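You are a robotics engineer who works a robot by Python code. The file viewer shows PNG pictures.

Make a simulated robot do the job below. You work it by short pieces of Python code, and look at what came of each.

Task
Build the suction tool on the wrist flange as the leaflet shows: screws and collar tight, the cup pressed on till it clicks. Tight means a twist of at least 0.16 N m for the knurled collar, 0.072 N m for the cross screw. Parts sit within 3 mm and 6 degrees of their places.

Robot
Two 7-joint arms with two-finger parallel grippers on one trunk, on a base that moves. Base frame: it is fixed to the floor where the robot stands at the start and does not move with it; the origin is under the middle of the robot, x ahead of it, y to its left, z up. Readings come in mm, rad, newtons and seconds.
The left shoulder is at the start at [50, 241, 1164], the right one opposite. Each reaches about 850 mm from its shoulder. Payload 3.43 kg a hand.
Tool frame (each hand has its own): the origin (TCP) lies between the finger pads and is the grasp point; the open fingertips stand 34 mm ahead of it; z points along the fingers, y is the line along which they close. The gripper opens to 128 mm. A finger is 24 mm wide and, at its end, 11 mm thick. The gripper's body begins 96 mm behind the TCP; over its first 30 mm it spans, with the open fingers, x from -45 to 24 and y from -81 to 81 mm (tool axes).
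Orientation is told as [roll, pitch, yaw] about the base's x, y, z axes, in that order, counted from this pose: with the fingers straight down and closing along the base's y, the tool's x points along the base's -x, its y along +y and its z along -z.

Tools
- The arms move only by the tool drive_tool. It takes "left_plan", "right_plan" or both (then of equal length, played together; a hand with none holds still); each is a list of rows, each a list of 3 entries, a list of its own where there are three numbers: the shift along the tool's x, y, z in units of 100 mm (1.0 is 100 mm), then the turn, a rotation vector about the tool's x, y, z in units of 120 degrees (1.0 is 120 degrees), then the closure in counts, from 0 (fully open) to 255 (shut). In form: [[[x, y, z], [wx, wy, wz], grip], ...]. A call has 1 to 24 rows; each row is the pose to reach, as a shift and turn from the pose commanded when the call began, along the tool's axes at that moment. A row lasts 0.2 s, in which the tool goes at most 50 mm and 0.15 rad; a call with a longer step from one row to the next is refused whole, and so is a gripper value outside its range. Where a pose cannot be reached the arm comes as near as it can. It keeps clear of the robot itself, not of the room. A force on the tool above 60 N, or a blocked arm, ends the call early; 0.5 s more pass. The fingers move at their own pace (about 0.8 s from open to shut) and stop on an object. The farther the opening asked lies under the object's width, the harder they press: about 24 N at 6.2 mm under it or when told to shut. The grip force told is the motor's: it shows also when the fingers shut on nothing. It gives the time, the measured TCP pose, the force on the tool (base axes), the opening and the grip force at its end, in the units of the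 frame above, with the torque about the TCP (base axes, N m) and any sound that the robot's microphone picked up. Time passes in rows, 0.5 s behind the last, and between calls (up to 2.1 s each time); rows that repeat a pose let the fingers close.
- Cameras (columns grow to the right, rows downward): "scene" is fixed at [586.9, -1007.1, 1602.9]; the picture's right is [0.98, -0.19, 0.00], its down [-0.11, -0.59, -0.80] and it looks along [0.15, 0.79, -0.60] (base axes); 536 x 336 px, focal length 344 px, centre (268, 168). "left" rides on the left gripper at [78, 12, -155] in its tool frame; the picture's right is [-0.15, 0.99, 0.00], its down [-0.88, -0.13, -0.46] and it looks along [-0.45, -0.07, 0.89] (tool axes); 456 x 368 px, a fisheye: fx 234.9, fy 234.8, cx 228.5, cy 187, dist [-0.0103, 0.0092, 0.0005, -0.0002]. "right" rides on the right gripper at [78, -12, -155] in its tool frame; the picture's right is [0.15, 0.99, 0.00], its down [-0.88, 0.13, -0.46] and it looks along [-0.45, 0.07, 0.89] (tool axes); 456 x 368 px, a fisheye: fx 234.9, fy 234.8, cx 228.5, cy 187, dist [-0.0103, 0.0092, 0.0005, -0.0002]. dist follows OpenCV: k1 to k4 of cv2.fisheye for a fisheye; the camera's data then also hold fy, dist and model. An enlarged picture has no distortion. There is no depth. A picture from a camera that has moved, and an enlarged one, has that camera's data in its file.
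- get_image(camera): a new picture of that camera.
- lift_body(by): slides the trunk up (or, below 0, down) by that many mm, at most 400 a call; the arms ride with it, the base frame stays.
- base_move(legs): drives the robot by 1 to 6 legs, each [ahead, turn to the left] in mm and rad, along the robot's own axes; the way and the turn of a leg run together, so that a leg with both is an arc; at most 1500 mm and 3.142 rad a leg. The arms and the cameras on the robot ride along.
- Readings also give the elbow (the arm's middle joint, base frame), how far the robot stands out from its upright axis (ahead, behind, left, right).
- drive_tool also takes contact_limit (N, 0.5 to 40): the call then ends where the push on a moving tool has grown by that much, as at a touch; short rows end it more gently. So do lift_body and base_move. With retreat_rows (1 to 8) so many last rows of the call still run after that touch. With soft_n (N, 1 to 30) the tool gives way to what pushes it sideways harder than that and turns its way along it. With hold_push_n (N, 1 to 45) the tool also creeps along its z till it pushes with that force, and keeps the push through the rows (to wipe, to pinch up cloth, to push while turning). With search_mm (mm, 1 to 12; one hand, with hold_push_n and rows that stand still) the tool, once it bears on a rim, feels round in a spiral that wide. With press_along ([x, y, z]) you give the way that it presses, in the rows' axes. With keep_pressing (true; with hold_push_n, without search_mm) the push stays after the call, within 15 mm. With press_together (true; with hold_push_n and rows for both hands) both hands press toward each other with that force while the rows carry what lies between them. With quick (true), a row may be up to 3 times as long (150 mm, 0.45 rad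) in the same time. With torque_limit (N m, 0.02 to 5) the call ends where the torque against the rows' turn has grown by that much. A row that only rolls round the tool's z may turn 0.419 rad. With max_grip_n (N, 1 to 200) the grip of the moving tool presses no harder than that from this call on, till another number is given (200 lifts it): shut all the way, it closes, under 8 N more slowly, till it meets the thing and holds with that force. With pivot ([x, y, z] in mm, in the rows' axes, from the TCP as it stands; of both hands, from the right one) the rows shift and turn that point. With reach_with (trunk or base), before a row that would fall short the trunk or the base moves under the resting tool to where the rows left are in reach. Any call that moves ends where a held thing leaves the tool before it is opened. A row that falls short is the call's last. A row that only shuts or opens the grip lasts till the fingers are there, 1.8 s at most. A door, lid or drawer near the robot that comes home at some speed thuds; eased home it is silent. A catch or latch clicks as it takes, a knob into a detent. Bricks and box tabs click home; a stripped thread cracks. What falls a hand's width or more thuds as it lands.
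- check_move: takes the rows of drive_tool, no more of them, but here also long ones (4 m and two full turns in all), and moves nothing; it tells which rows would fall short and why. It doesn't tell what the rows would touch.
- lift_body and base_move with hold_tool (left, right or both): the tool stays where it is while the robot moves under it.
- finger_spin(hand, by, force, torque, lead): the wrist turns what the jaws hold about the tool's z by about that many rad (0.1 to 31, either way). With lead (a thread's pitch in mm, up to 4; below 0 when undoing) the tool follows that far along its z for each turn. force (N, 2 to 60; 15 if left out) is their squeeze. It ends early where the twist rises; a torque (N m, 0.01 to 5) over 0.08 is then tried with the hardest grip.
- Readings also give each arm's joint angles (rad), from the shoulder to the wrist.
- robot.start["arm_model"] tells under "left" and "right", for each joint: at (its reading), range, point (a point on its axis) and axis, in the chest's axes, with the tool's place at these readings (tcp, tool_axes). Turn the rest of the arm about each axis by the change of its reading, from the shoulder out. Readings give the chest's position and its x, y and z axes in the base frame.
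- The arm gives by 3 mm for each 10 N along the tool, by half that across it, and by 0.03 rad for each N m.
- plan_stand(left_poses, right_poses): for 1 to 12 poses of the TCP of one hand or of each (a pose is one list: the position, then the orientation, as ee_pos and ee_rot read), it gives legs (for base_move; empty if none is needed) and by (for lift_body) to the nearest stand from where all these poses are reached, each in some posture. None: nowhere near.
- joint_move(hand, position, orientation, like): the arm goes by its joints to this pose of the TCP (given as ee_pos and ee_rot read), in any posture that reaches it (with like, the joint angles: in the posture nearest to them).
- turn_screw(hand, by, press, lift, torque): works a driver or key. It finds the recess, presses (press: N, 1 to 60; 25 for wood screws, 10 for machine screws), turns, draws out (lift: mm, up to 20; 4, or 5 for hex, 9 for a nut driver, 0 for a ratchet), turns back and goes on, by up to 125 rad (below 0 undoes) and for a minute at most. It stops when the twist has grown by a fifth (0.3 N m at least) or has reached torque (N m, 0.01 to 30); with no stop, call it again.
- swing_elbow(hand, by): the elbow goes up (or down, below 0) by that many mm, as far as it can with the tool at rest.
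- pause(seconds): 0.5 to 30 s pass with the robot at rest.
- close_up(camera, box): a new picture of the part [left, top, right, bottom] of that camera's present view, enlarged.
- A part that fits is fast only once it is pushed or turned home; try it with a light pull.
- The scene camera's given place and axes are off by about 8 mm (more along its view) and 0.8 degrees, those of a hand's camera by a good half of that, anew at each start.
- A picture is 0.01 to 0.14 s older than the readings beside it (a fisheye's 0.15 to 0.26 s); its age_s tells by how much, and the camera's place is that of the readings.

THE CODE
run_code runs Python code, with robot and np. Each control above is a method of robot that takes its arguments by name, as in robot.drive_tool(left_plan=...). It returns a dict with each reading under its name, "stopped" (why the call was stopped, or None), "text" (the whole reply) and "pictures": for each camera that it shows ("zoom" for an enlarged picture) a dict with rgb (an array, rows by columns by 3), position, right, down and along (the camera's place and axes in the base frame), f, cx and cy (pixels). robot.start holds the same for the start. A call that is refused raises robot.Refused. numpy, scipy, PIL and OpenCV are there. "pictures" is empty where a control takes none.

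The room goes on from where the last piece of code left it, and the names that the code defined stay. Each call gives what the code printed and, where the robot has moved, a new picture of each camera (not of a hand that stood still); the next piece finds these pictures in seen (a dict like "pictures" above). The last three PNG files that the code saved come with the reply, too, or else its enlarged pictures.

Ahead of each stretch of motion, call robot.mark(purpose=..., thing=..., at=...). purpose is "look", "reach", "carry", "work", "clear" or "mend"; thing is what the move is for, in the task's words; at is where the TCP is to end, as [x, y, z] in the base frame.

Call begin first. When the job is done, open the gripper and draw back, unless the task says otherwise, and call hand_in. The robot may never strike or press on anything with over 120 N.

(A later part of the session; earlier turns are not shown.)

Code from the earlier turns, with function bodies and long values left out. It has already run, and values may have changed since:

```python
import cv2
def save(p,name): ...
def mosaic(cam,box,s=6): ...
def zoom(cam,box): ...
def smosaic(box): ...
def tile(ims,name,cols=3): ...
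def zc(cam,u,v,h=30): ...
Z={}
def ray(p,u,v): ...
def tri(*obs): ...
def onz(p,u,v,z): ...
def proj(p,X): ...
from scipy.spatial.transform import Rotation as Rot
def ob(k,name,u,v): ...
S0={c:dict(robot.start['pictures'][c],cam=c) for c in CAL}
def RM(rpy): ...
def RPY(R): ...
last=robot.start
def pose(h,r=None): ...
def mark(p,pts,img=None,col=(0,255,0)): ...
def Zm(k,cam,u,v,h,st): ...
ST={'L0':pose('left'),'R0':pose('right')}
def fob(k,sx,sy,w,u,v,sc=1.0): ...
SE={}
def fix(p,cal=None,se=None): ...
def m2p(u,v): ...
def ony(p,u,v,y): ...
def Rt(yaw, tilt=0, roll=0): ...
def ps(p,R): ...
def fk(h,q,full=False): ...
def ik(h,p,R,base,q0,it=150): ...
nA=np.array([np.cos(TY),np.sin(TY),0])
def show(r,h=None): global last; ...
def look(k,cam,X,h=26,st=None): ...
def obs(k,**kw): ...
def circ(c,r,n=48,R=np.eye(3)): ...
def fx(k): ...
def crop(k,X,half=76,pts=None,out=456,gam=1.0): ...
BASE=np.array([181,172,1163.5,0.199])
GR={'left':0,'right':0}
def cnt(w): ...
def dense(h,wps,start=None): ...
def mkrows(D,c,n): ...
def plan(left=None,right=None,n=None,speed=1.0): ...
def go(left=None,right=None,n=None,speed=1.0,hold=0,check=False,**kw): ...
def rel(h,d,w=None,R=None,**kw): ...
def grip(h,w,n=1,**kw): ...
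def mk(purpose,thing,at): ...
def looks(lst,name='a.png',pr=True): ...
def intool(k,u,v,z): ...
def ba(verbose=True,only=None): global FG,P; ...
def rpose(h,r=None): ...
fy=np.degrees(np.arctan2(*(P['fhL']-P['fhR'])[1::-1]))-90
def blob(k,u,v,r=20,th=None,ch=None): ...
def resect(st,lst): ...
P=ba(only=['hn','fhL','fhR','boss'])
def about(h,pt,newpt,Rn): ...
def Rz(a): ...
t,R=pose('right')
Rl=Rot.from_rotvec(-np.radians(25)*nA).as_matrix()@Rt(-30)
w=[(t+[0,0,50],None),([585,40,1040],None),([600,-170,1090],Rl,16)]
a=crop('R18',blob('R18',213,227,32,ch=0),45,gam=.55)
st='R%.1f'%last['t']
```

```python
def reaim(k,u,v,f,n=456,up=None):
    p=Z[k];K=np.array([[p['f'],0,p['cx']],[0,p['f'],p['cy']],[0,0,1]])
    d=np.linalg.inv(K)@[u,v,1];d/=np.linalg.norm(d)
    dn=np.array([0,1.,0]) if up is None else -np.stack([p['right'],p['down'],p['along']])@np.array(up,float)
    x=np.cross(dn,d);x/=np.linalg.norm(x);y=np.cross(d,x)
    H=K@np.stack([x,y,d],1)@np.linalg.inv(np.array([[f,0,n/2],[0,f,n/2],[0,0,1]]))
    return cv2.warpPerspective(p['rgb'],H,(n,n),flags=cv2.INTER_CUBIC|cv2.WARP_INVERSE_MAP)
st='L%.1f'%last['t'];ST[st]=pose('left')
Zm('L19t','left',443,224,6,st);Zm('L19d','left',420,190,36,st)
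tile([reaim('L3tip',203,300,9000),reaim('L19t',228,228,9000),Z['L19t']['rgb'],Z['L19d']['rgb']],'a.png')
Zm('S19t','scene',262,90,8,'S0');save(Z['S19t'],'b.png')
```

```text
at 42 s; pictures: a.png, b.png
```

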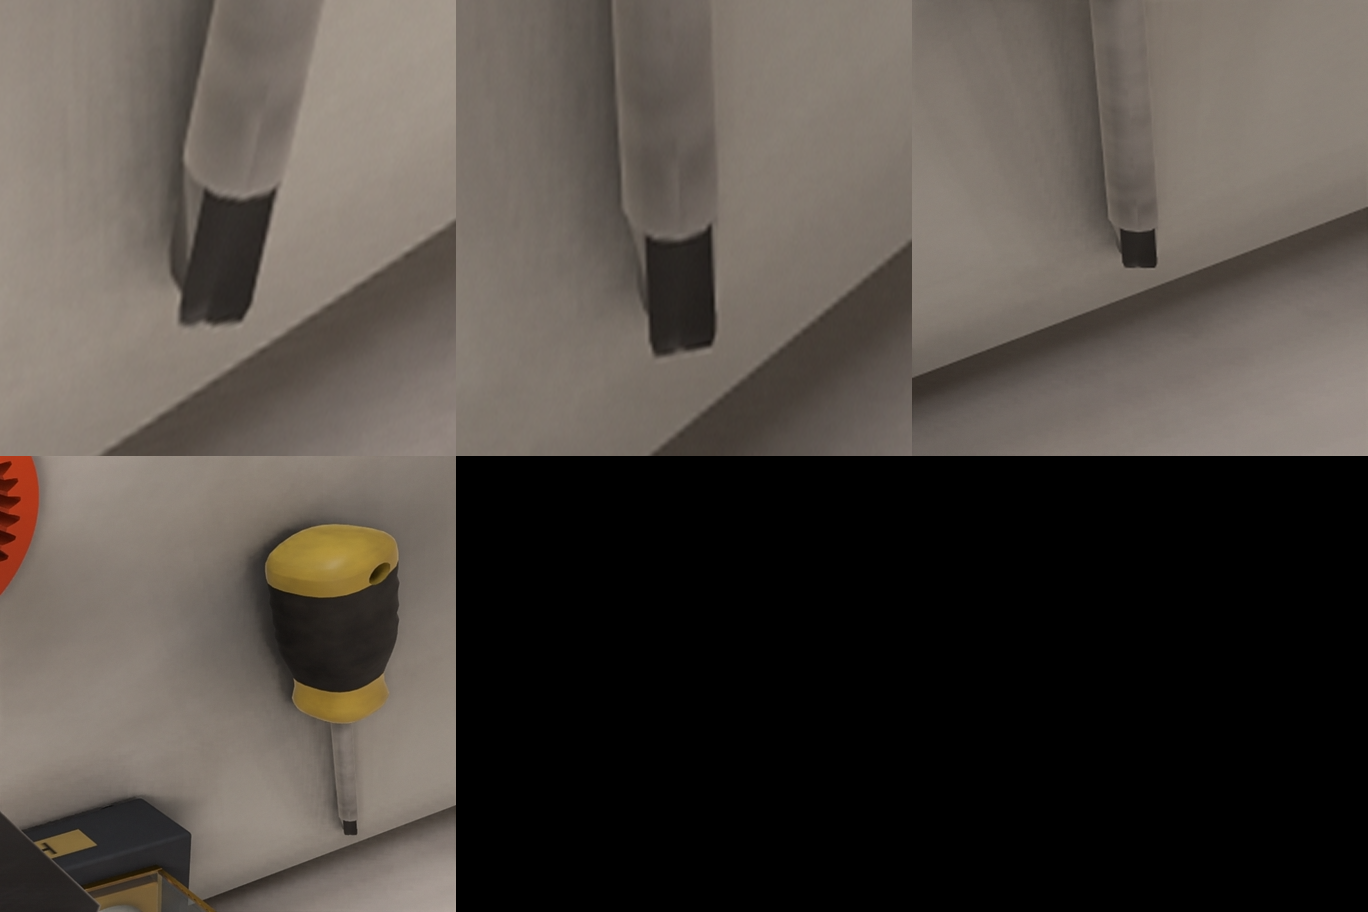

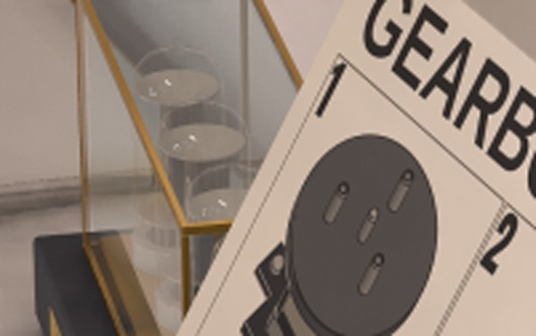

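```python
obs('R19f',scr1=(1045,746.5),scr2=(1184.5,679.5),blk1=(991,815),blk2=(970,735))
obs('R19e',cup=(636.5,693.5));obs('S_cup',cup=(1340.5,495.5))
RS=Rt(fy-90);xs=RS[:,0]
tg=np.r_[P['scr2'][:2],882]+3*xs
mk('reach','first cross screw',tg-[0,0,12])
r=go(right=[(tg+[0,-25,55],Rt(fy-80)),(tg,RS,17)],hold=1)
looks([('R20','right',P['scr2'],22),('R20b','right',P['scr1']+[0,10,0],50),('L20','left',P['scr2']+[0,0,5],14)])
```

```text
t: 44.1
right_ee_pos: [609.1, 28.3, 881.5]
right_ee_rot: [0.0, -0.01, -1.376]
right_ft_force: [0.2, -0.4, -0.4]
right_ft_torque: [0.01, 0.0, 0.03]
right_gripper_width: 17.0
right_grasp_force: 0.2
right_joint angles: [1.93, 0.859, -2.176, 2.075, -1.52, 1.183, -0.431]
right_elbow: [523.5, -234.5, 1229.1]
right joints allow a turn about the tool's z of: [3.491, -2.443]
chest position: [180.6, 171.5, 1166.4]
R20 {'scr2': (230, 229)}
R20b {'blk1': (725, 332), 'blk2': (596, 316), 'scr1': (669, 270), 'scr2': (687, 125)}
L20 {'blk1': (1115, 302), 'blk2': (1002, 231), 'scr1': (1087, 253), 'scr2': (1171, 195)}
at 44 s; pictures: scene, right, a.png
```

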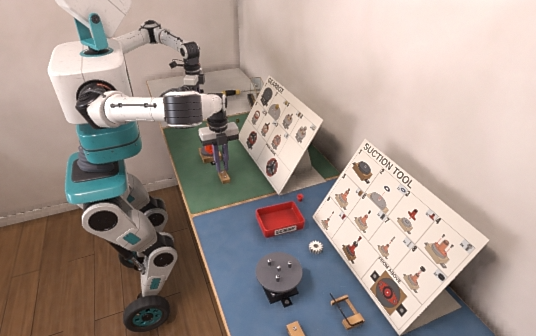

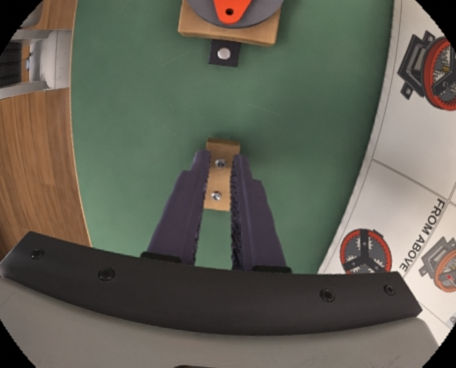

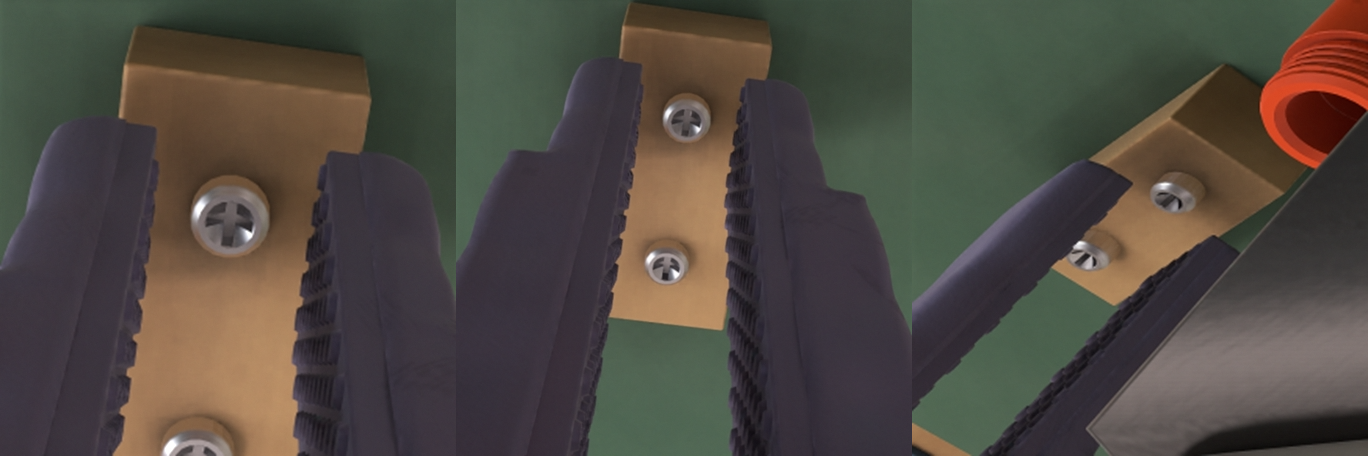

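```python
look('R20c','right',P['boltR']+[0,10,15],30)
def loc(k,u,v,z): return onz(fix(Z[k]),u%456,v%456,z)
s=loc('R20',230,224,839);t,R=pose('right');print(s,R.T@(s-t))
Rn=RM([0,-0.003,np.radians(fy-90)])
tg=np.r_[s[:2],0]+3*xs
r=go(right=[(tg+[0,0,874],Rn),(tg+[0,0,867.5],Rn)],n=7,contact_limit=2)
looks([('R21','right',P['scr2'],22),('L21','left',P['scr2']+[0,0,3],14)])
```

```text
[606.8  26.9 839. ] [-0.503 -2.527 42.507]
t: 45.9
right_ee_pos: [604.6, 28.6, 869.7]
right_ee_rot: [0.002, 0.001, -1.362]
right_ft_force: [0.0, 0.5, 0.6]
right_ft_torque: [0.0, -0.02, 0.02]
right_gripper_width: 17.0
right_grasp_force: 0.4
right_joint angles: [1.904, 0.86, -2.185, 2.082, -1.553, 1.157, -0.426]
right_elbow: [521.9, -232.8, 1225.6]
right joints allow a turn about the tool's z of: [3.491, -2.443]
chest position: [180.4, 171.5, 1166.4]
stopped in row 7 (right hand): the force on the tool changed by as much as was asked; the commanded pose now lies on the row's line, as far along as the tool got
R21 {'scr2': (227, 229)}
L21 {'blk1': (657, 312), 'blk2': (544, 242), 'scr1': (628, 264), 'scr2': (712, 206)}
at 46 s; pictures: scene, right, a.png
```

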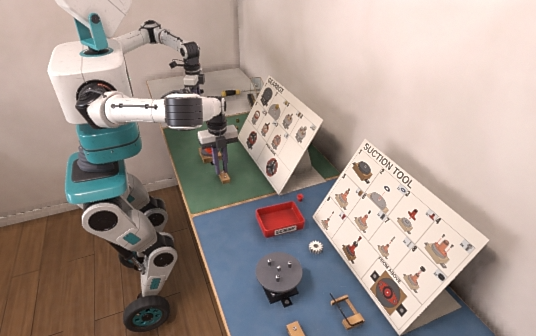

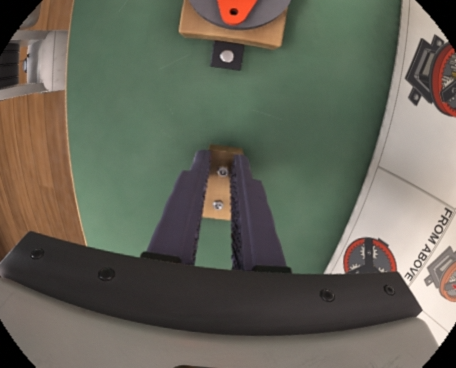

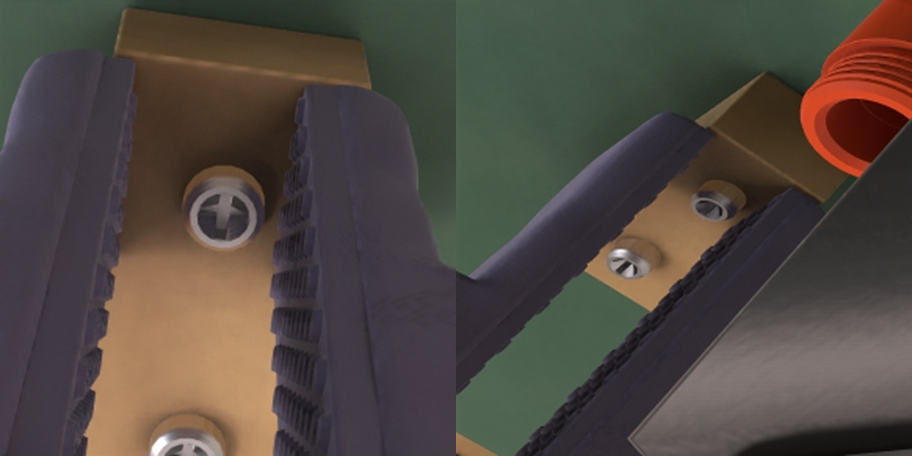

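```python
e=intool('R21',223.5,215,30.3);print(e)
def rows(h,lst,**kw):
    # lst: (shift mm in tool axes, rotvec rad in tool axes, width)
    pl=[[(np.array(a,float)/100).tolist(),(np.array(b,float)/np.radians(120)).tolist(),cnt(w)] for a,b,w in lst]
    r=robot.drive_tool(**{h+'_plan':pl},**kw);GR[h]=pl[-1][2];return show(r,h)
d=[0,e[1]*.9,-0.2];O=[0,0,0]
r=rows('right',[(d,O,17)]+[(d,O,0)]*4,max_grip_n=15)
looks([('R22','right',P['scr2'],22),('L22','left',P['scr2']+[0,0,3],14)])
```

```text
[-0.96  1.19 30.3 ]
t: 47.6
right_ee_pos: [606.4, 30.0, 870.4]
right_ee_rot: [0.002, 0.001, -1.362]
right_ft_force: [1.0, -0.3, 0.8]
right_mean force: [0.17, 0.2, 0.24]
right_ft_torque: [0.0, 0.0, -0.01]
right_gripper_width: 8.2
right_grasp_force: 17.1
right_joint angles: [1.904, 0.859, -2.183, 2.079, -1.553, 1.157, -0.428]
right_elbow: [521.9, -232.8, 1225.6]
right joints allow a turn about the tool's z of: [3.491, -2.443]
chest position: [180.6, 171.5, 1166.4]
R22 {'scr2': (232, 230)}
L22 {'blk1': (656, 311), 'blk2': (544, 241), 'scr1': (628, 263), 'scr2': (712, 205)}
at 48 s; pictures: scene, right, a.png
```

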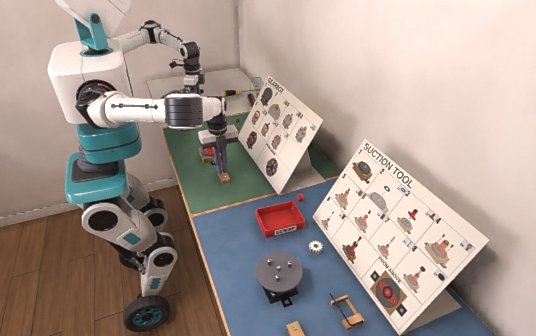

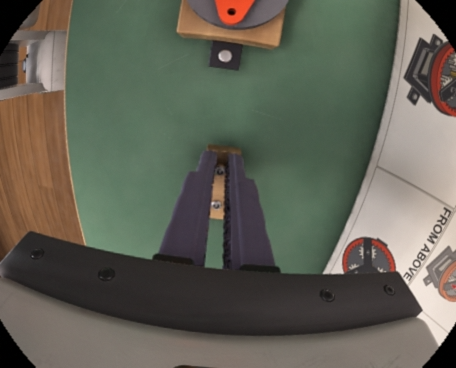

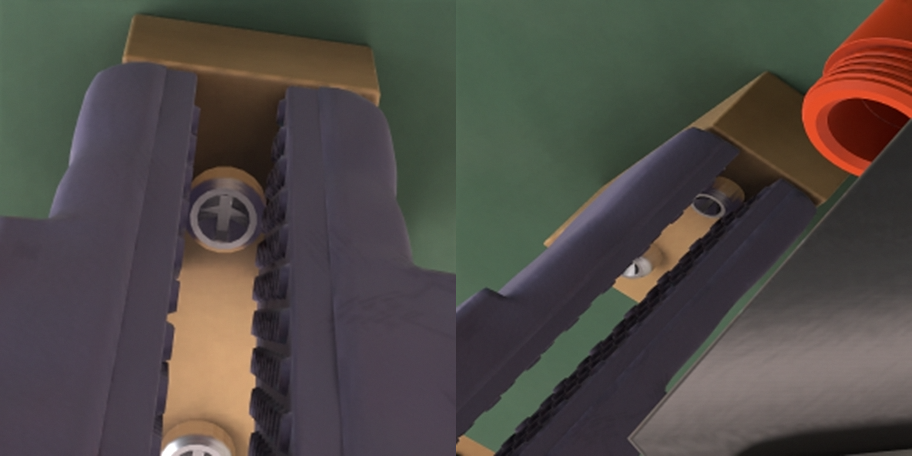

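```python
e=intool('R22',225,216.5,30.5);print(e)
t,R=pose('right');HL=P['fhL'].copy();HR=P['fhR'].copy()
tg=np.r_[HL[:2],912]-e[0]*xs
mk('carry','first cross screw',tg-[0,0,14])
r=go(right=[(t+[0,0,16],None),(t+[-3,15,45],None),([592,105,952],None),([570,178,959],None),(tg+3*xs+[0,0,28],RS),(tg,RS)],speed=.4,hold=1)
looks([('R23','right',HL+[0,0,14],22),('L23','left',HL+[0,0,14],14)])
```

```text
[-1.83 -1.18 30.5 ]
t: 51.7
right_ee_pos: [561.9, 193.0, 911.5]
right_ee_rot: [0.004, 0.003, -1.375]
right_ft_force: [0.1, -0.9, -0.7]
right_ft_torque: [-0.03, 0.0, 0.0]
right_gripper_width: 8.2
right_grasp_force: 16.9
right_joint angles: [1.911, 0.346, -2.005, 1.939, -1.368, 1.171, -0.086]
right_elbow: [572.2, -86.9, 1259.5]
right joints allow a turn about the tool's z of: [3.491, -2.793]
chest position: [181.8, 172.8, 1168.6]
R23 {'boss': (206, 405), 'fc6': (143, 266), 'fhL': (233, 186), 'hn': (253, 259)}
L23 {'boltR': (553, 264), 'boss': (620, 259), 'fc6': (651, 163), 'fhL': (740, 167), 'fhR': (550, 299), 'hn': (686, 252)}
at 52 s; pictures: scene, right, a.png
```

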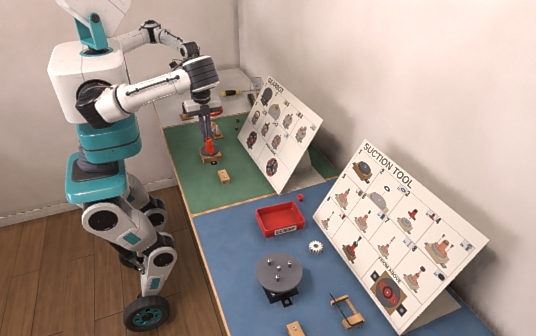

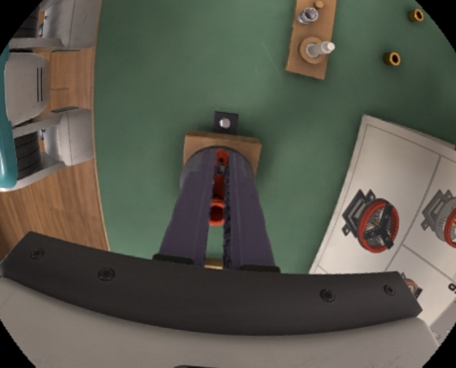

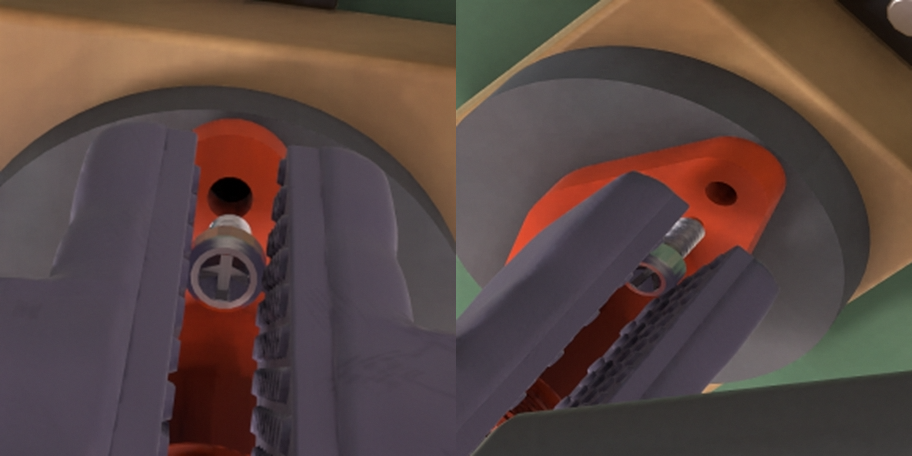

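```python
def t2(k1,a,k2,b):
    X,e=tri((fix(Z[k1]),a[0]%456,a[1]%456),(fix(Z[k2]),b[0]%Z[k2]['rgb'].shape[1],b[1]%456));print(X,e);return X
hd=t2('R23',(225,277.5),'L23',(646.5,280));tp=t2('R23',(230,231),'L23',(693,227));ho=t2('R23',(230,199),'L23',(721,193))
def cyl(a,b,r,n=24):
    a=np.array(a,float);b=np.array(b,float);z=(b-a)/np.linalg.norm(b-a);x=np.cross(z,[0,1,0.01]);x/=np.linalg.norm(x);R=np.stack([x,np.cross(z,x),z],1)
    return np.vstack([circ(a,r,n,R),circ(b,r,n,R)])
m=[cyl(hd-[0,0,1],hd-[0,0,3.8],4.3),circ(hd-[0,0,13.8],2.1,16),circ(ho,2.6,16)]
tile([crop(k,hd-[0,0,10],70,m,out=680) for k in ['R23','L23']],'a.png')
```

```text
[563.2 192.3 882.5] [0.5, 0.5]
[563.3 192.5 869.3] [0.3, 0.3]
[562.8 193.2 861.2] [0.3, 0.3]
at 52 s; pictures: a.png
```

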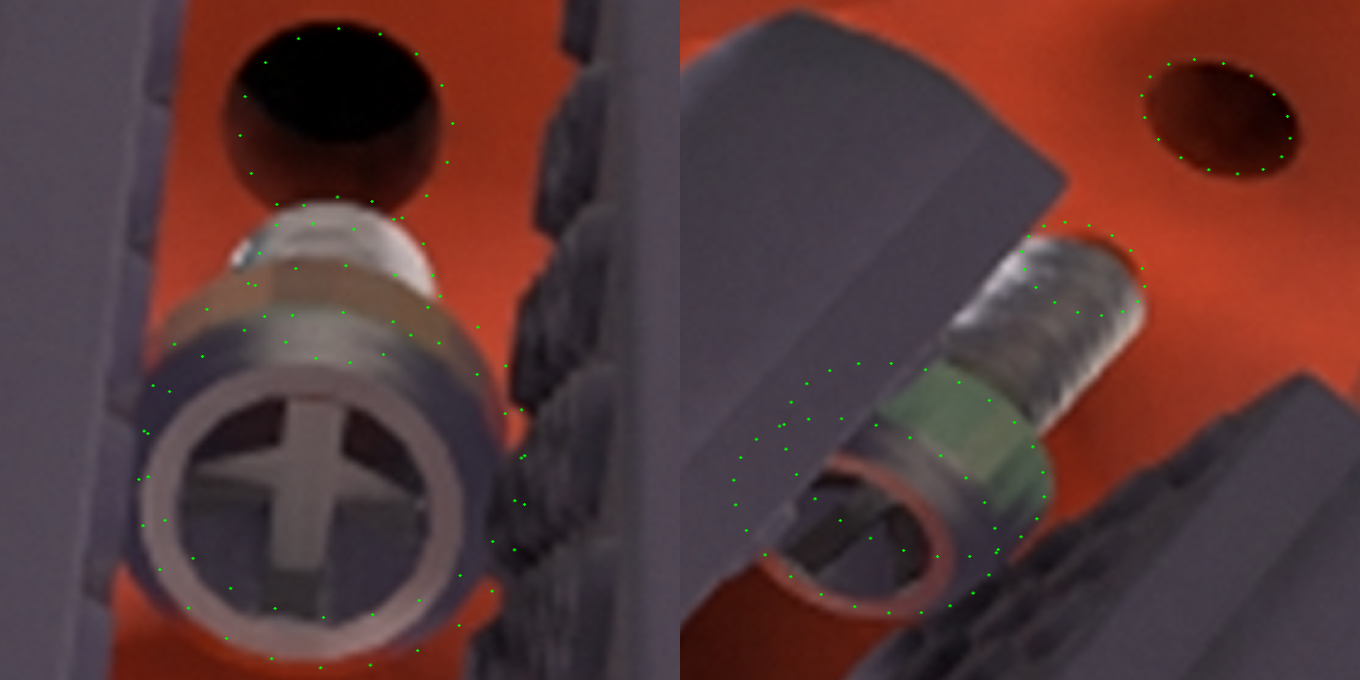

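```python
t,R=pose('right');d=np.array([-0.45,0.7,0])
r=go(right=[(t+d+[0,0,-4],None),(t+d+[0,0,-17],None)],n=12,contact_limit=2)
looks([('R24','right',HL+[0,0,10],22),('L24','left',HL+[0,0,14],14)],pr=False)
```

```text
t: 54.2
right_ee_pos: [562.7, 195.3, 898.1]
right_ee_rot: [0.005, 0.003, -1.375]
right_ft_force: [1.1, 0.8, -0.7]
right_ft_torque: [0.02, -0.04, 0.0]
right_gripper_width: 8.2
right_grasp_force: 16.6
right_joint angles: [1.887, 0.335, -2.021, 1.932, -1.4, 1.152, -0.075]
right_elbow: [575.1, -79.5, 1250.4]
right joints allow a turn about the tool's z of: [3.491, -2.793]
chest position: [181.8, 172.8, 1168.6]
stopped in row 10 (right hand): the force on the tool changed by as much as was asked; the commanded pose now lies on the row's line, as far along as the tool got
at 54 s; pictures: scene, right, a.png
```

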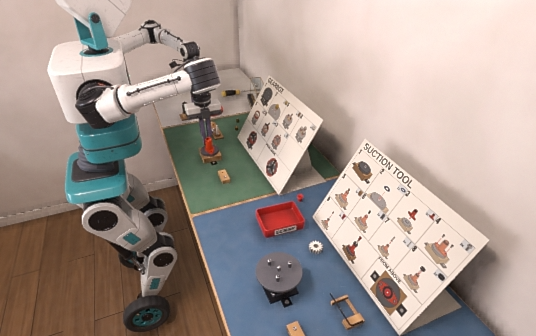

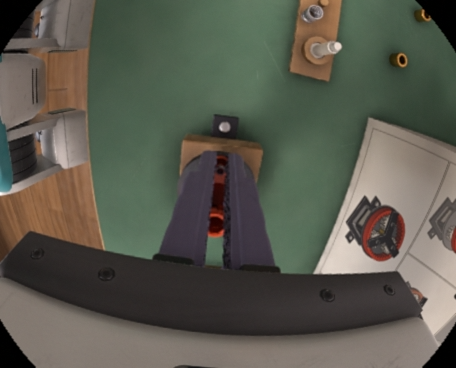

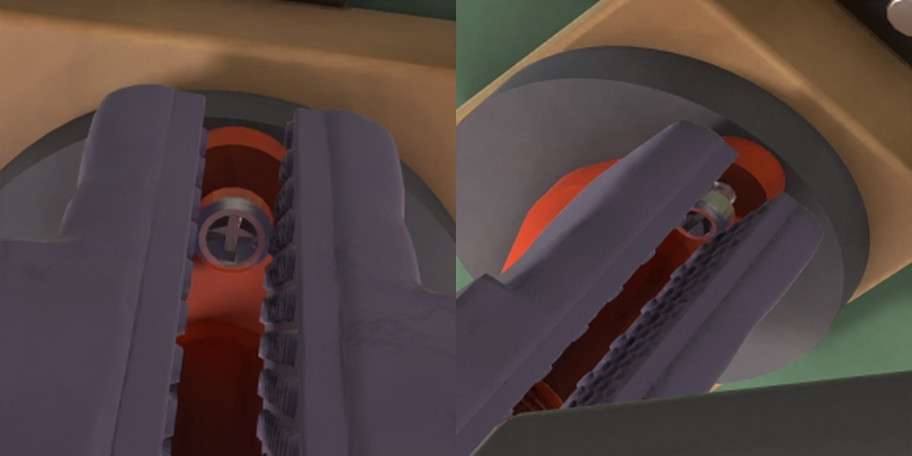

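```python
hd2=t2('R24',(232,239),'L24',(694.5,224));e=intool('R24',232,239,30.5);print(e)
mk('work','first cross screw',pose('right')[0])
r=rows('right',[([0,0,min(1.2,.5*(i+1))],[0,0,min(.36,.09*(i+1))],0) for i in range(5)],pivot=[float(e[0]),float(e[1]),34])
looks([('R25','right',HL+[0,0,10],22),('L25','left',HL+[0,0,14],14)],pr=False)
```

```text
[563.1 193.1 869.2] [0.1, 0.1]
[-2.97 -0.18 30.5 ]
t: 55.4
right_ee_pos: [563.6, 194.0, 899.0]
right_ee_rot: [0.002, 0.005, -1.738]
right_ft_force: [0.5, 2.3, 2.2]
right_ft_torque: [0.05, 0.01, -0.01]
right_gripper_width: 8.2
right_grasp_force: 17.0
right_joint angles: [1.897, 0.335, -2.035, 1.93, -1.389, 1.138, 0.281]
right_elbow: [574.5, -83.1, 1253.8]
right joints allow a turn about the tool's z of: [3.142, -3.316]
chest position: [181.7, 173.0, 1168.7]
at 55 s; pictures: scene, right, a.png
```

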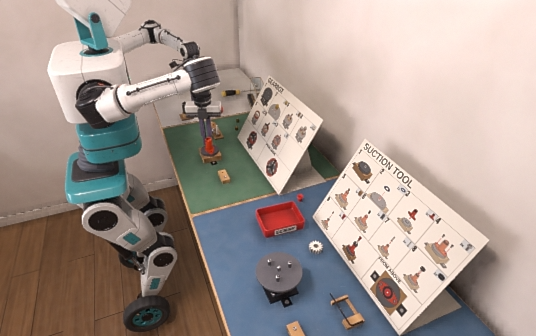

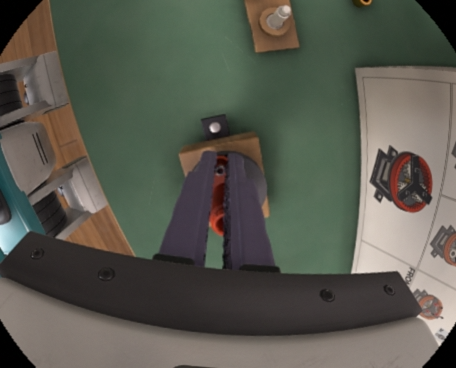

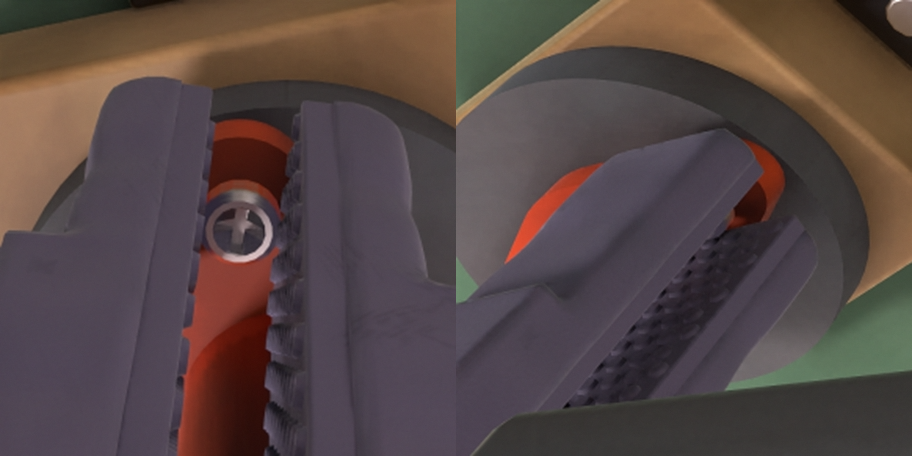

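```python
def camR(p):
    U,_,Vt=np.linalg.svd(np.stack([p['right'],p['down'],p['along']],1));return U@Vt
MNT={}
for h in ['left','right']:
    t,R=rpose(h,robot.start);MNT[h]=(R.T@(S0[h]['position']-t),R.T@camR(S0[h]));print(MNT[h][0])
def toolof(p):
    o,M=MNT[p['cam']];R=camR(p)@M.T;return p['position']-R@o,R
def intool(k,u,v,z):
    t,R=toolof(Z[k]);o,d=ray(fix(Z[k]),u%456,v%456);o=R.T@(o-t);d=R.T@d
    return (o+d*(z-o[2])/d[2]).round(2)
for k,u,v in [('R22',225,216.5),('R23',225,277.5),('R24',232,239),('R25',240,231)]: print(intool(k,u,v,30.5),toolof(Z[k])[0]-ST[Z[k]['st']][0])
t,R=pose('right')
mk('clear','first cross screw',t+[0,0,55])
r=grip('right',17,n=2)
look('R26','right',HL+[0,0,10],22)
tg=np.r_[P['scr1'][:2],879]-2.5*xs
mk('reach','second cross screw',tg-[0,0,9])
r=go(right=[(t+2*xs+[0,0,25],None),(t+2*xs+[0,0,52],None),([582,130,955],Rt(fy-100)),(tg+[-2,10,35],RS),(tg,RS)],speed=.7,hold=2)
looks([('R27','right',P['scr1'],22),('L27','left',HL+[0,0,14],14),('R27b','right',HR+[0,0,6],22)],pr=False)
tile([Z[k]['rgb'] for k in ['R27','L27','R26']],'a.png')
```

```text
[  78.313   12.466 -155.413]
[  76.111  -10.514 -154.721]
[-2.86  0.14 30.5 ] [-1.485  0.361 -1.052]
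[-3.07  0.11 30.5 ] [ 0.271  1.165 -0.537]
[-2.92  0.03 30.5 ] [-0.351  0.361  0.958]
[-2.85  0.14 30.5 ] [ 1.136  2.316 -0.376]
t: 56.1
right_ee_pos: [564.4, 193.8, 897.0]
right_ee_rot: [0.003, -0.004, -1.741]
right_ft_force: [-0.1, -0.5, 0.4]
right_mean force: [0.43, 0.83, 1.33]
right_ft_torque: [0.0, 0.03, 0.04]
right_gripper_width: 17.1
right_grasp_force: 0.1
right_joint angles: [1.895, 0.328, -2.037, 1.925, -1.386, 1.143, 0.281]
right_elbow: [574.8, -79.2, 1256.9]
right joints allow a turn about the tool's z of: [3.142, -3.316]
chest position: [181.7, 172.8, 1168.6]
t: 59.0
right_ee_pos: [614.5, -7.4, 878.0]
right_ee_rot: [0.001, 0.006, -1.373]
right_ft_force: [-0.6, 0.4, 1.5]
right_mean force: [0.04, 0.13, 0.29]
right_ft_torque: [0.0, -0.04, 0.01]
right_gripper_width: 17.1
right_grasp_force: 0.1
right_joint angles: [1.915, 0.995, -2.166, 2.075, -1.548, 1.211, -0.553]
right_elbow: [497.5, -268.2, 1219.1]
right joints allow a turn about the tool's z of: [3.491, -2.443]
chest position: [181.2, 172.2, 1167.7]
at 59 s; pictures: scene, right, a.png
```

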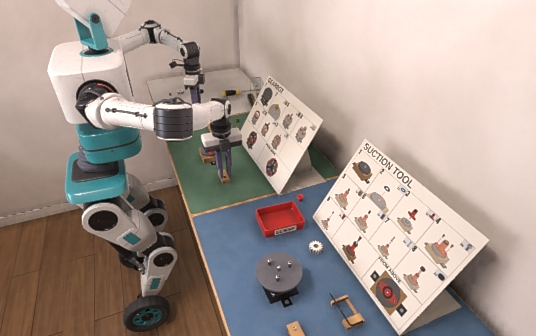

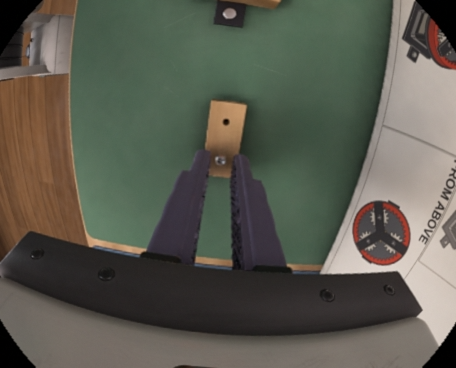

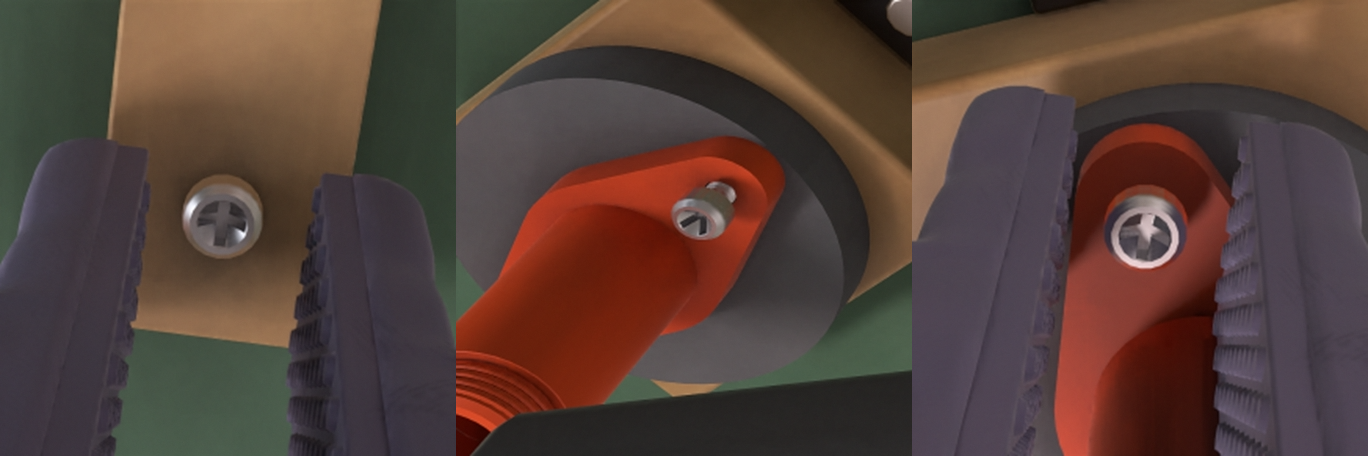

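```python
for h in ['left','right']:
    seenst={}
    for k,p in Z.items():
        if p.get('cam')==h and p['st'] in ST: seenst[p['st']]=p
    o=np.array([ST[s][1].T@(p['position']-ST[s][0]) for s,p in seenst.items()]);M=Rot.from_matrix([ST[s][1].T@camR(p) for s,p in seenst.items()])
    print(h,len(o),o.mean(0),o.std(0),(M*M.mean().inv()).as_rotvec().std(0))
    MNT[h]=(np.array([78,12 if h=='left' else -12,-155.]),M.mean().as_matrix())
ST['L0']=toolof(S0['left']);ST['R0']=toolof(S0['right'])
obs('R20',scr2=(230,224));obs('R20b',scr1=(666,266.5),blk1=(724,331));obs('R27',scr1=(222.5,223))
P=ba(only=['fhL','fhR','scr1','scr2','blk1','cup','boss','filter','collar'])
for k,u,v in [('R22',225,216.5),('R23',225,277.5)]: print(intool(k,u,v,30.5))
def tpos(k):
    t,R=toolof(Z[k]);se=SE.get(Z[k]['st'],np.zeros(6));return t+se[:3],Rot.from_rotvec(se[3:]).as_matrix()@R
print(tpos('R27')[0],RPY(tpos('R27')[1]))
e=intool('R27',222.5,223,878.3-839);print(e)
```

```text
left 21 [  78.006   12.091 -155.441] [0.497 0.633 0.48 ] [0.001 0.001 0.001]
right 25 [  77.433  -11.477 -154.681] [0.912 0.757 0.677] [0.001 0.001 0.002]
left [ 0.445  1.403 -6.879] [ 0.026 -0.213 -0.26 ]
right [ 6.354  1.129 16.132] [ 0.159 -0.047  0.441]
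scene [-3.662 -5.981 -8.396] [ 0.274  0.017 -0.004]
blk1 [631.5 -17.9 835.5] [0.2 0.2 0.4]
boss [569.5 165.6 860.4] [0.2 0.2 0.3]
collar [551.9 803.8 830.4] [0.5 0.6 0.8]
cup [ 855.7 -161.8  837.4] [0.6 0.5 0.7]
fhL [564.  192.1 853.6] [0.2 0.2 0.3]
fhR [574.9 139.2 853.7] [0.2 0.2 0.3]
filter [387.9 800.2 829.6] [0.5 0.6 0.9]
scr1 [614.7  -4.9 839.3] [0.2 0.2 0.4]
scr2 [608.2  26.4 839.4] [0.2 0.2 0.4]
rms 1.0 [(('L_b', 'blk1'), 2.8), (('R_drv', 'valve'), 2.8), (('S_body', 'btop'), 2.5), (('R10', 'boltL'), 2.5)]
[-2.77  0.03 30.5 ]
[-2.97 -0.   30.5 ]
[615.62   -7.737 878.305] [ 0.001  0.007 -1.371]
[ 2.62 -0.42 39.3 ]
at 59 s; pictures: none, as the robot has not moved
```

```python
r=rows('right',[([-0.3,-0.4,z],O,17) for z in [3,5,7,8.5,9.5,10.5]],contact_limit=2)
look('R28','right',P['scr1'],22)
r=rows('right',[([0,0,-.2],O,0)]*4,max_grip_n=15)
look('R29','right',P['scr1'],22)
tile([Z[k]['rgb'] for k in ['R28','R29']],'a.png')
```

```text
t: 60.7
right_ee_pos: [613.9, -6.6, 869.0]
right_ee_rot: [0.002, 0.006, -1.373]
right_ft_force: [-0.2, 0.2, -0.2]
right_ft_torque: [0.02, 0.0, 0.0]
right_gripper_width: 17.1
right_grasp_force: 0.0
right_joint angles: [1.894, 0.991, -2.171, 2.072, -1.569, 1.194, -0.545]
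right_elbow: [499.6, -267.4, 1214.9]
right joints allow a turn about the tool's z of: [3.491, -2.443]
chest position: [181.2, 172.2, 1167.6]
stopped in row 6 (right hand): the force on the tool changed by as much as was asked; the commanded pose now lies on the row's line, as far along as the tool got
t: 62.3
right_ee_pos: [613.8, -6.7, 869.0]
right_ee_rot: [0.002, 0.008, -1.365]
right_ft_force: [-0.9, 0.3, 0.1]
right_mean force: [0.1, 0.06, 0.2]
right_ft_torque: [-0.01, 0.01, 0.01]
right_gripper_width: 8.2
right_grasp_force: 17.2
right_joint angles: [1.892, 0.991, -2.171, 2.072, -1.569, 1.194, -0.55]
right_elbow: [499.6, -267.4, 1214.9]
right joints allow a turn about the tool's z of: [3.491, -2.443]
chest position: [181.2, 172.2, 1167.7]
at 62 s; pictures: scene, right, a.png
```

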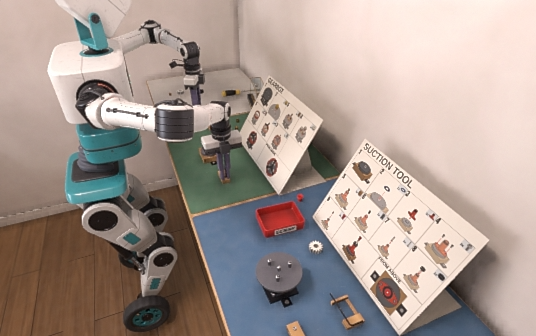

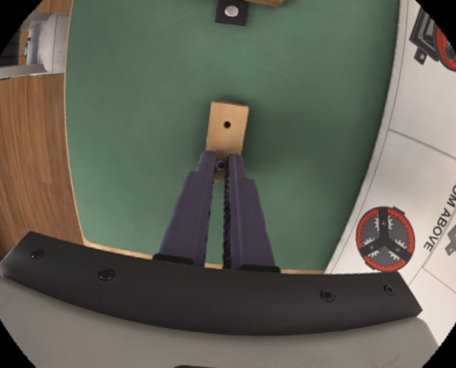

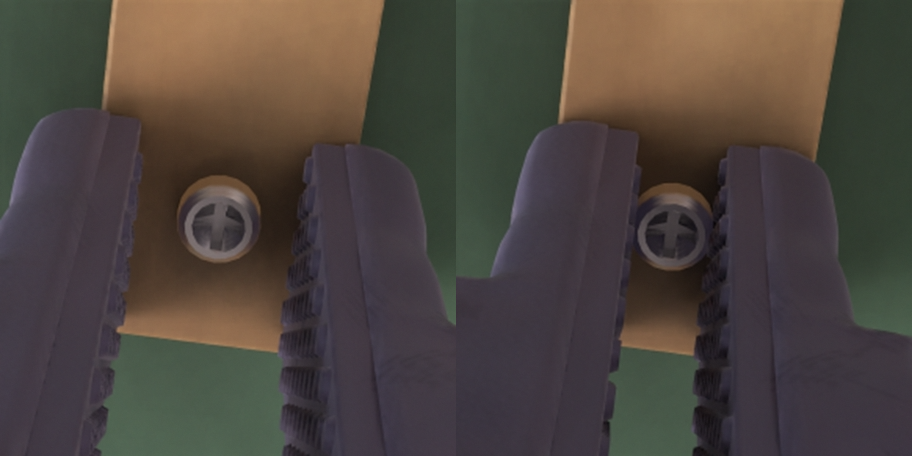

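```python
e=intool('R29',671,234,30.5);print(e)
t,R=pose('right');HL=P['fhL'].copy();HR=P['fhR'].copy();FC=(HL+HR+P['boss'])/3
tg=np.r_[HR[:2],908.5]-e[0]*xs
mk('carry','second cross screw',tg-[0,0,11])
Rn=RM([0.002,0.005,np.radians(fy-90)])
r=go(right=[(t+[0,0,16],None),(t+[-5,20,42],None),(tg-22*xs+[0,0,8],Rn),(tg-.5*xs,Rn)],speed=.4,hold=2)
look('R30','right',HR+[0,0,14],22);look('S30','scene',HR+[0,0,14],8);look('R30b','right',HR+[0,20,14],70)
tile([Z[k]['rgb'] for k in ['R30','S30','R30b']],'a.png')
```

```text
[ 2.17 -0.09 30.5 ]
t: 65.4
right_ee_pos: [576.1, 136.8, 908.8]
right_ee_rot: [0.001, 0.005, -1.373]
right_ft_force: [0.4, -0.1, -0.1]
right_mean force: [-0.23, 0.25, -0.63]
right_ft_torque: [0.01, -0.01, -0.03]
right_gripper_width: 8.2
right_grasp_force: 17.7
right_joint angles: [1.883, 0.555, -1.998, 2.035, -1.442, 1.222, -0.169]
right_elbow: [563.9, -149.7, 1243.0]
right joints allow a turn about the tool's z of: [3.316, -2.793]
chest position: [181.2, 172.2, 1167.7]
at 65 s; pictures: scene, right, a.png
```

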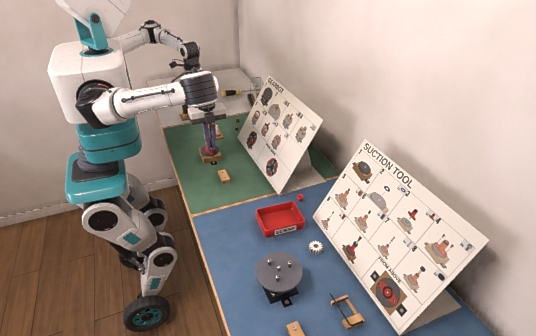

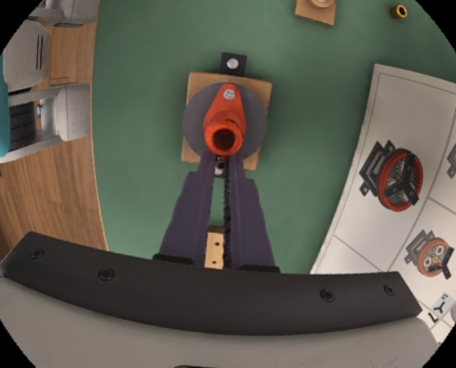

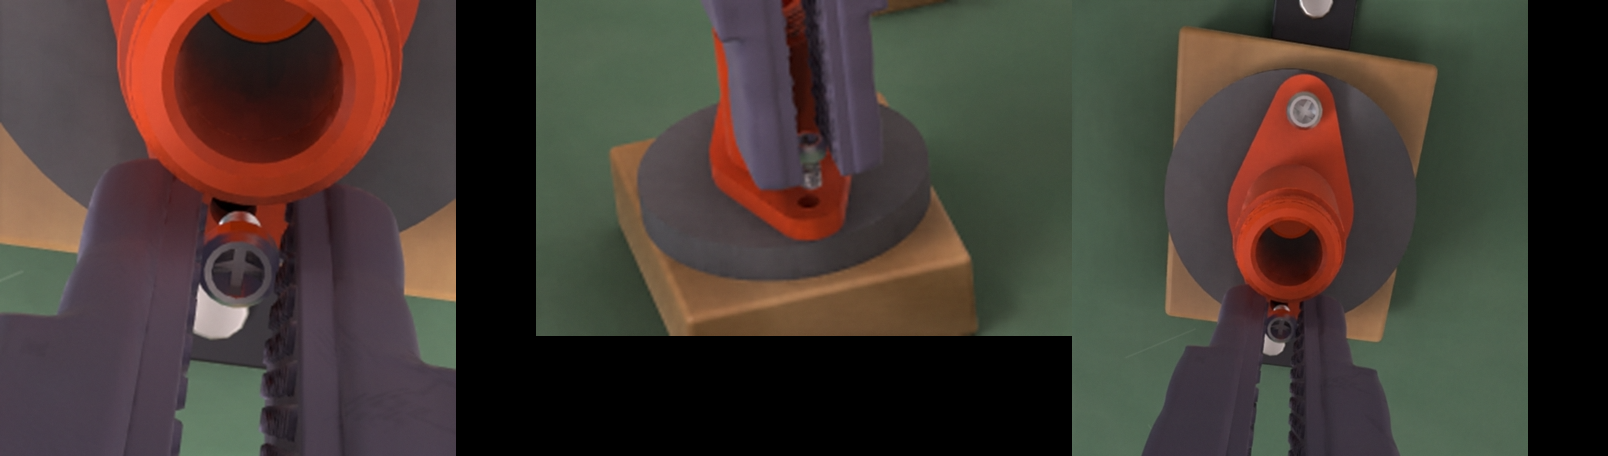

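```python
hd=t2('R30',(237.5,272),'S30',(810.5,139));tp=t2('R30',(240,228),'S30',(813,184));ho=t2('R30',(233,211),'S30',(807.5,201.5))
m=[cyl(hd-[0,0,1],hd-[0,0,3.8],4.3),circ(tp,1.9,16),circ(ho,2.6,16)]
tile([crop('R30',hd-[0,0,10],70,m,out=680),crop('S30',hd-[0,0,10],60,m,out=680)],'a.png')
```

```text
[576.8 138.8 877.9] [0.4, 0.4]
[576.4 139.  864.7] [0.1, 0.1]
[575.  139.  859.8] [0.3, 0.3]
at 65 s; pictures: a.png
```

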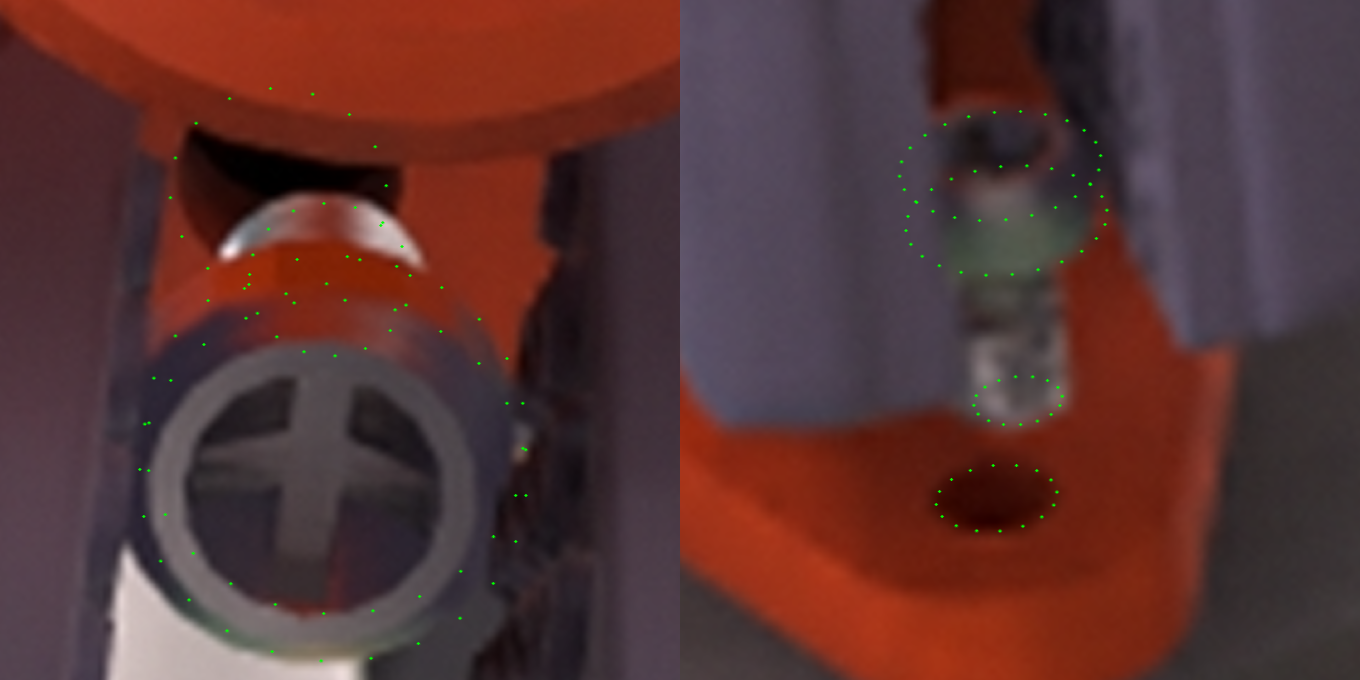

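```python
t,R=pose('right');d=np.array([-1.3,-0.3,0])
r=go(right=[(t+d+[0,0,-2],None),(t+d+[0,0,-13],None)],n=10,contact_limit=2)
look('R31','right',HR+[0,0,10],22);look('S31','scene',HR+[0,0,14],8)
tile([Z[k]['rgb'] for k in ['R31','S31']],'a.png')
```

```text
t: 67.7
right_ee_pos: [575.1, 136.7, 897.4]
right_ee_rot: [0.001, 0.005, -1.373]
right_ft_force: [0.4, 0.0, 1.2]
right_ft_torque: [0.01, 0.01, 0.01]
right_gripper_width: 8.2
right_grasp_force: 16.8
right_joint angles: [1.881, 0.545, -2.028, 2.037, -1.456, 1.192, -0.159]
right_elbow: [563.7, -143.7, 1239.2]
right joints allow a turn about the tool's z of: [3.316, -2.793]
chest position: [180.0, 171.0, 1166.0]
stopped in row 9 (right hand): the force on the tool changed by as much as was asked; the commanded pose now lies on the row's line, as far along as the tool got
at 68 s; pictures: scene, right, a.png
```

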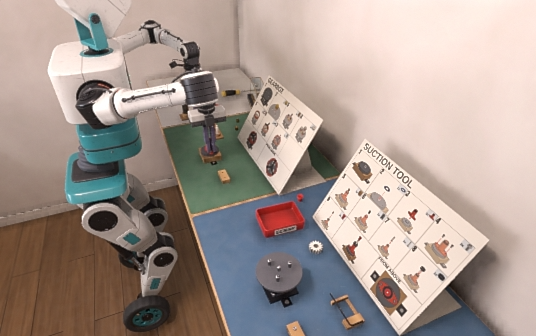

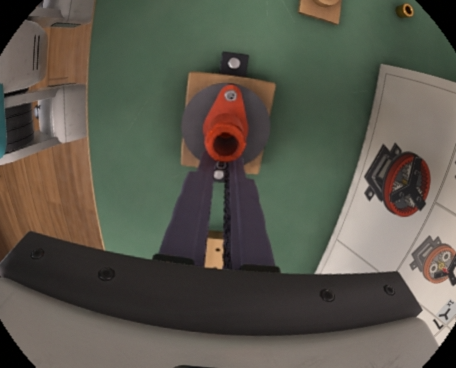

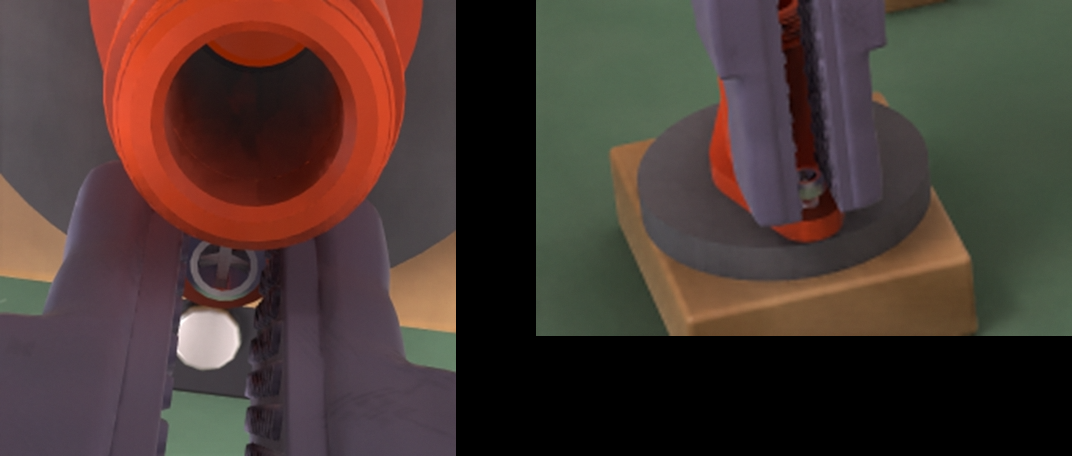

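```python
mk('work','second cross screw',pose('right')[0])
r=rows('right',[([0,0,min(.9,.45*(i+1))],[0,0,min(.32,.08*(i+1))],0) for i in range(5)],pivot=[2.2,0,34])
mk('clear','second cross screw',pose('right')[0]+[0,0,55])
r=grip('right',17,n=2)
look('S32','scene',HR+[0,0,14],8)
print('hole',tri((fx('L1drv'),230,1025-912),(fx('L2drv'),1172-912,556-456),(fx('L3drv'),920-536,130),(fx('L19d'),380,573-456)))
print('tip',tri((fx('L3tip'),197,327),(fx('L19t'),228,267)))
print('shaft root',tri((fx('L1drv'),258,1200-912),(fx('S_big'),762-536,834-672)))
for z in [822,826,830,834]: print(z,onz(fx('L3tip'),197,327,z),onz(fx('L19t'),228,267,z))
print([onz(fx('L1drv'),u,v-912,833) for u,v in [(218,957),(258,1205),(267,1265),(174,1000),(268,990),(195,1115),(282,1105),(216,1160),(281,1152),(217,1188),(287,1178)]])
tile([Z[k]['rgb'] for k in ['S32','L1drv','S_big']],'a.png')
```

```text
t: 68.8
right_ee_pos: [573.3, 136.5, 899.0]
right_ee_rot: [0.002, 0.0, -1.698]
right_ft_force: [0.0, 0.6, 3.6]
right_ft_torque: [0.0, 0.03, 0.01]
right_gripper_width: 8.2
right_grasp_force: 17.0
right_joint angles: [1.883, 0.539, -2.032, 2.035, -1.452, 1.192, 0.166]
right_elbow: [566.6, -146.3, 1240.7]
right joints allow a turn about the tool's z of: [2.967, -3.142]
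chest position: [179.8, 171.0, 1166.1]
t: 69.7
right_ee_pos: [573.3, 135.3, 897.2]
right_ee_rot: [0.0, 0.0, -1.691]
right_ft_force: [0.6, 0.3, -1.1]
right_mean force: [0.2, 0.29, 1.61]
right_ft_torque: [0.03, -0.02, -0.02]
right_gripper_width: 17.3
right_grasp_force: 0.0
right_joint angles: [1.883, 0.543, -2.033, 2.039, -1.456, 1.19, 0.161]
right_elbow: [563.0, -145.9, 1243.4]
right joints allow a turn about the tool's z of: [2.967, -3.142]
chest position: [179.9, 171.0, 1166.0]
hole (array([676. , 732.4, 849.2]), [0.2, 0.5, 1.1, 1.2])
tip (array([872. , 781.2, 817.6]), [0.3, 0.3])
shaft root (array([763.7, 751. , 830. ]), [2.3, 2.3])
822 [864.6 774.2 822. ] [866.2 776.2 822. ]
826 [858.2 768.  826. ] [860.4 771.3 826. ]
830 [851.9 761.8 830. ] [854.6 766.5 830. ]
834 [845.6 755.6 834. ] [848.7 761.7 834. ]
[array([658.3, 727.4, 833. ]), array([766.6, 751.5, 833. ]), array([795.7, 757.7, 833. ]), array([676.8, 713.2, 833. ]), array([670.8, 746.2, 833. ]), array([726.1, 724.4, 833. ]), array([719.8, 756. , 833. ]), array([746.3, 733.8, 833. ]), array([741.2, 757.8, 833. ]), array([759.4, 735.2, 833. ]), array([753.1, 761.2, 833. ])]
at 70 s; pictures: scene, right, a.png
```

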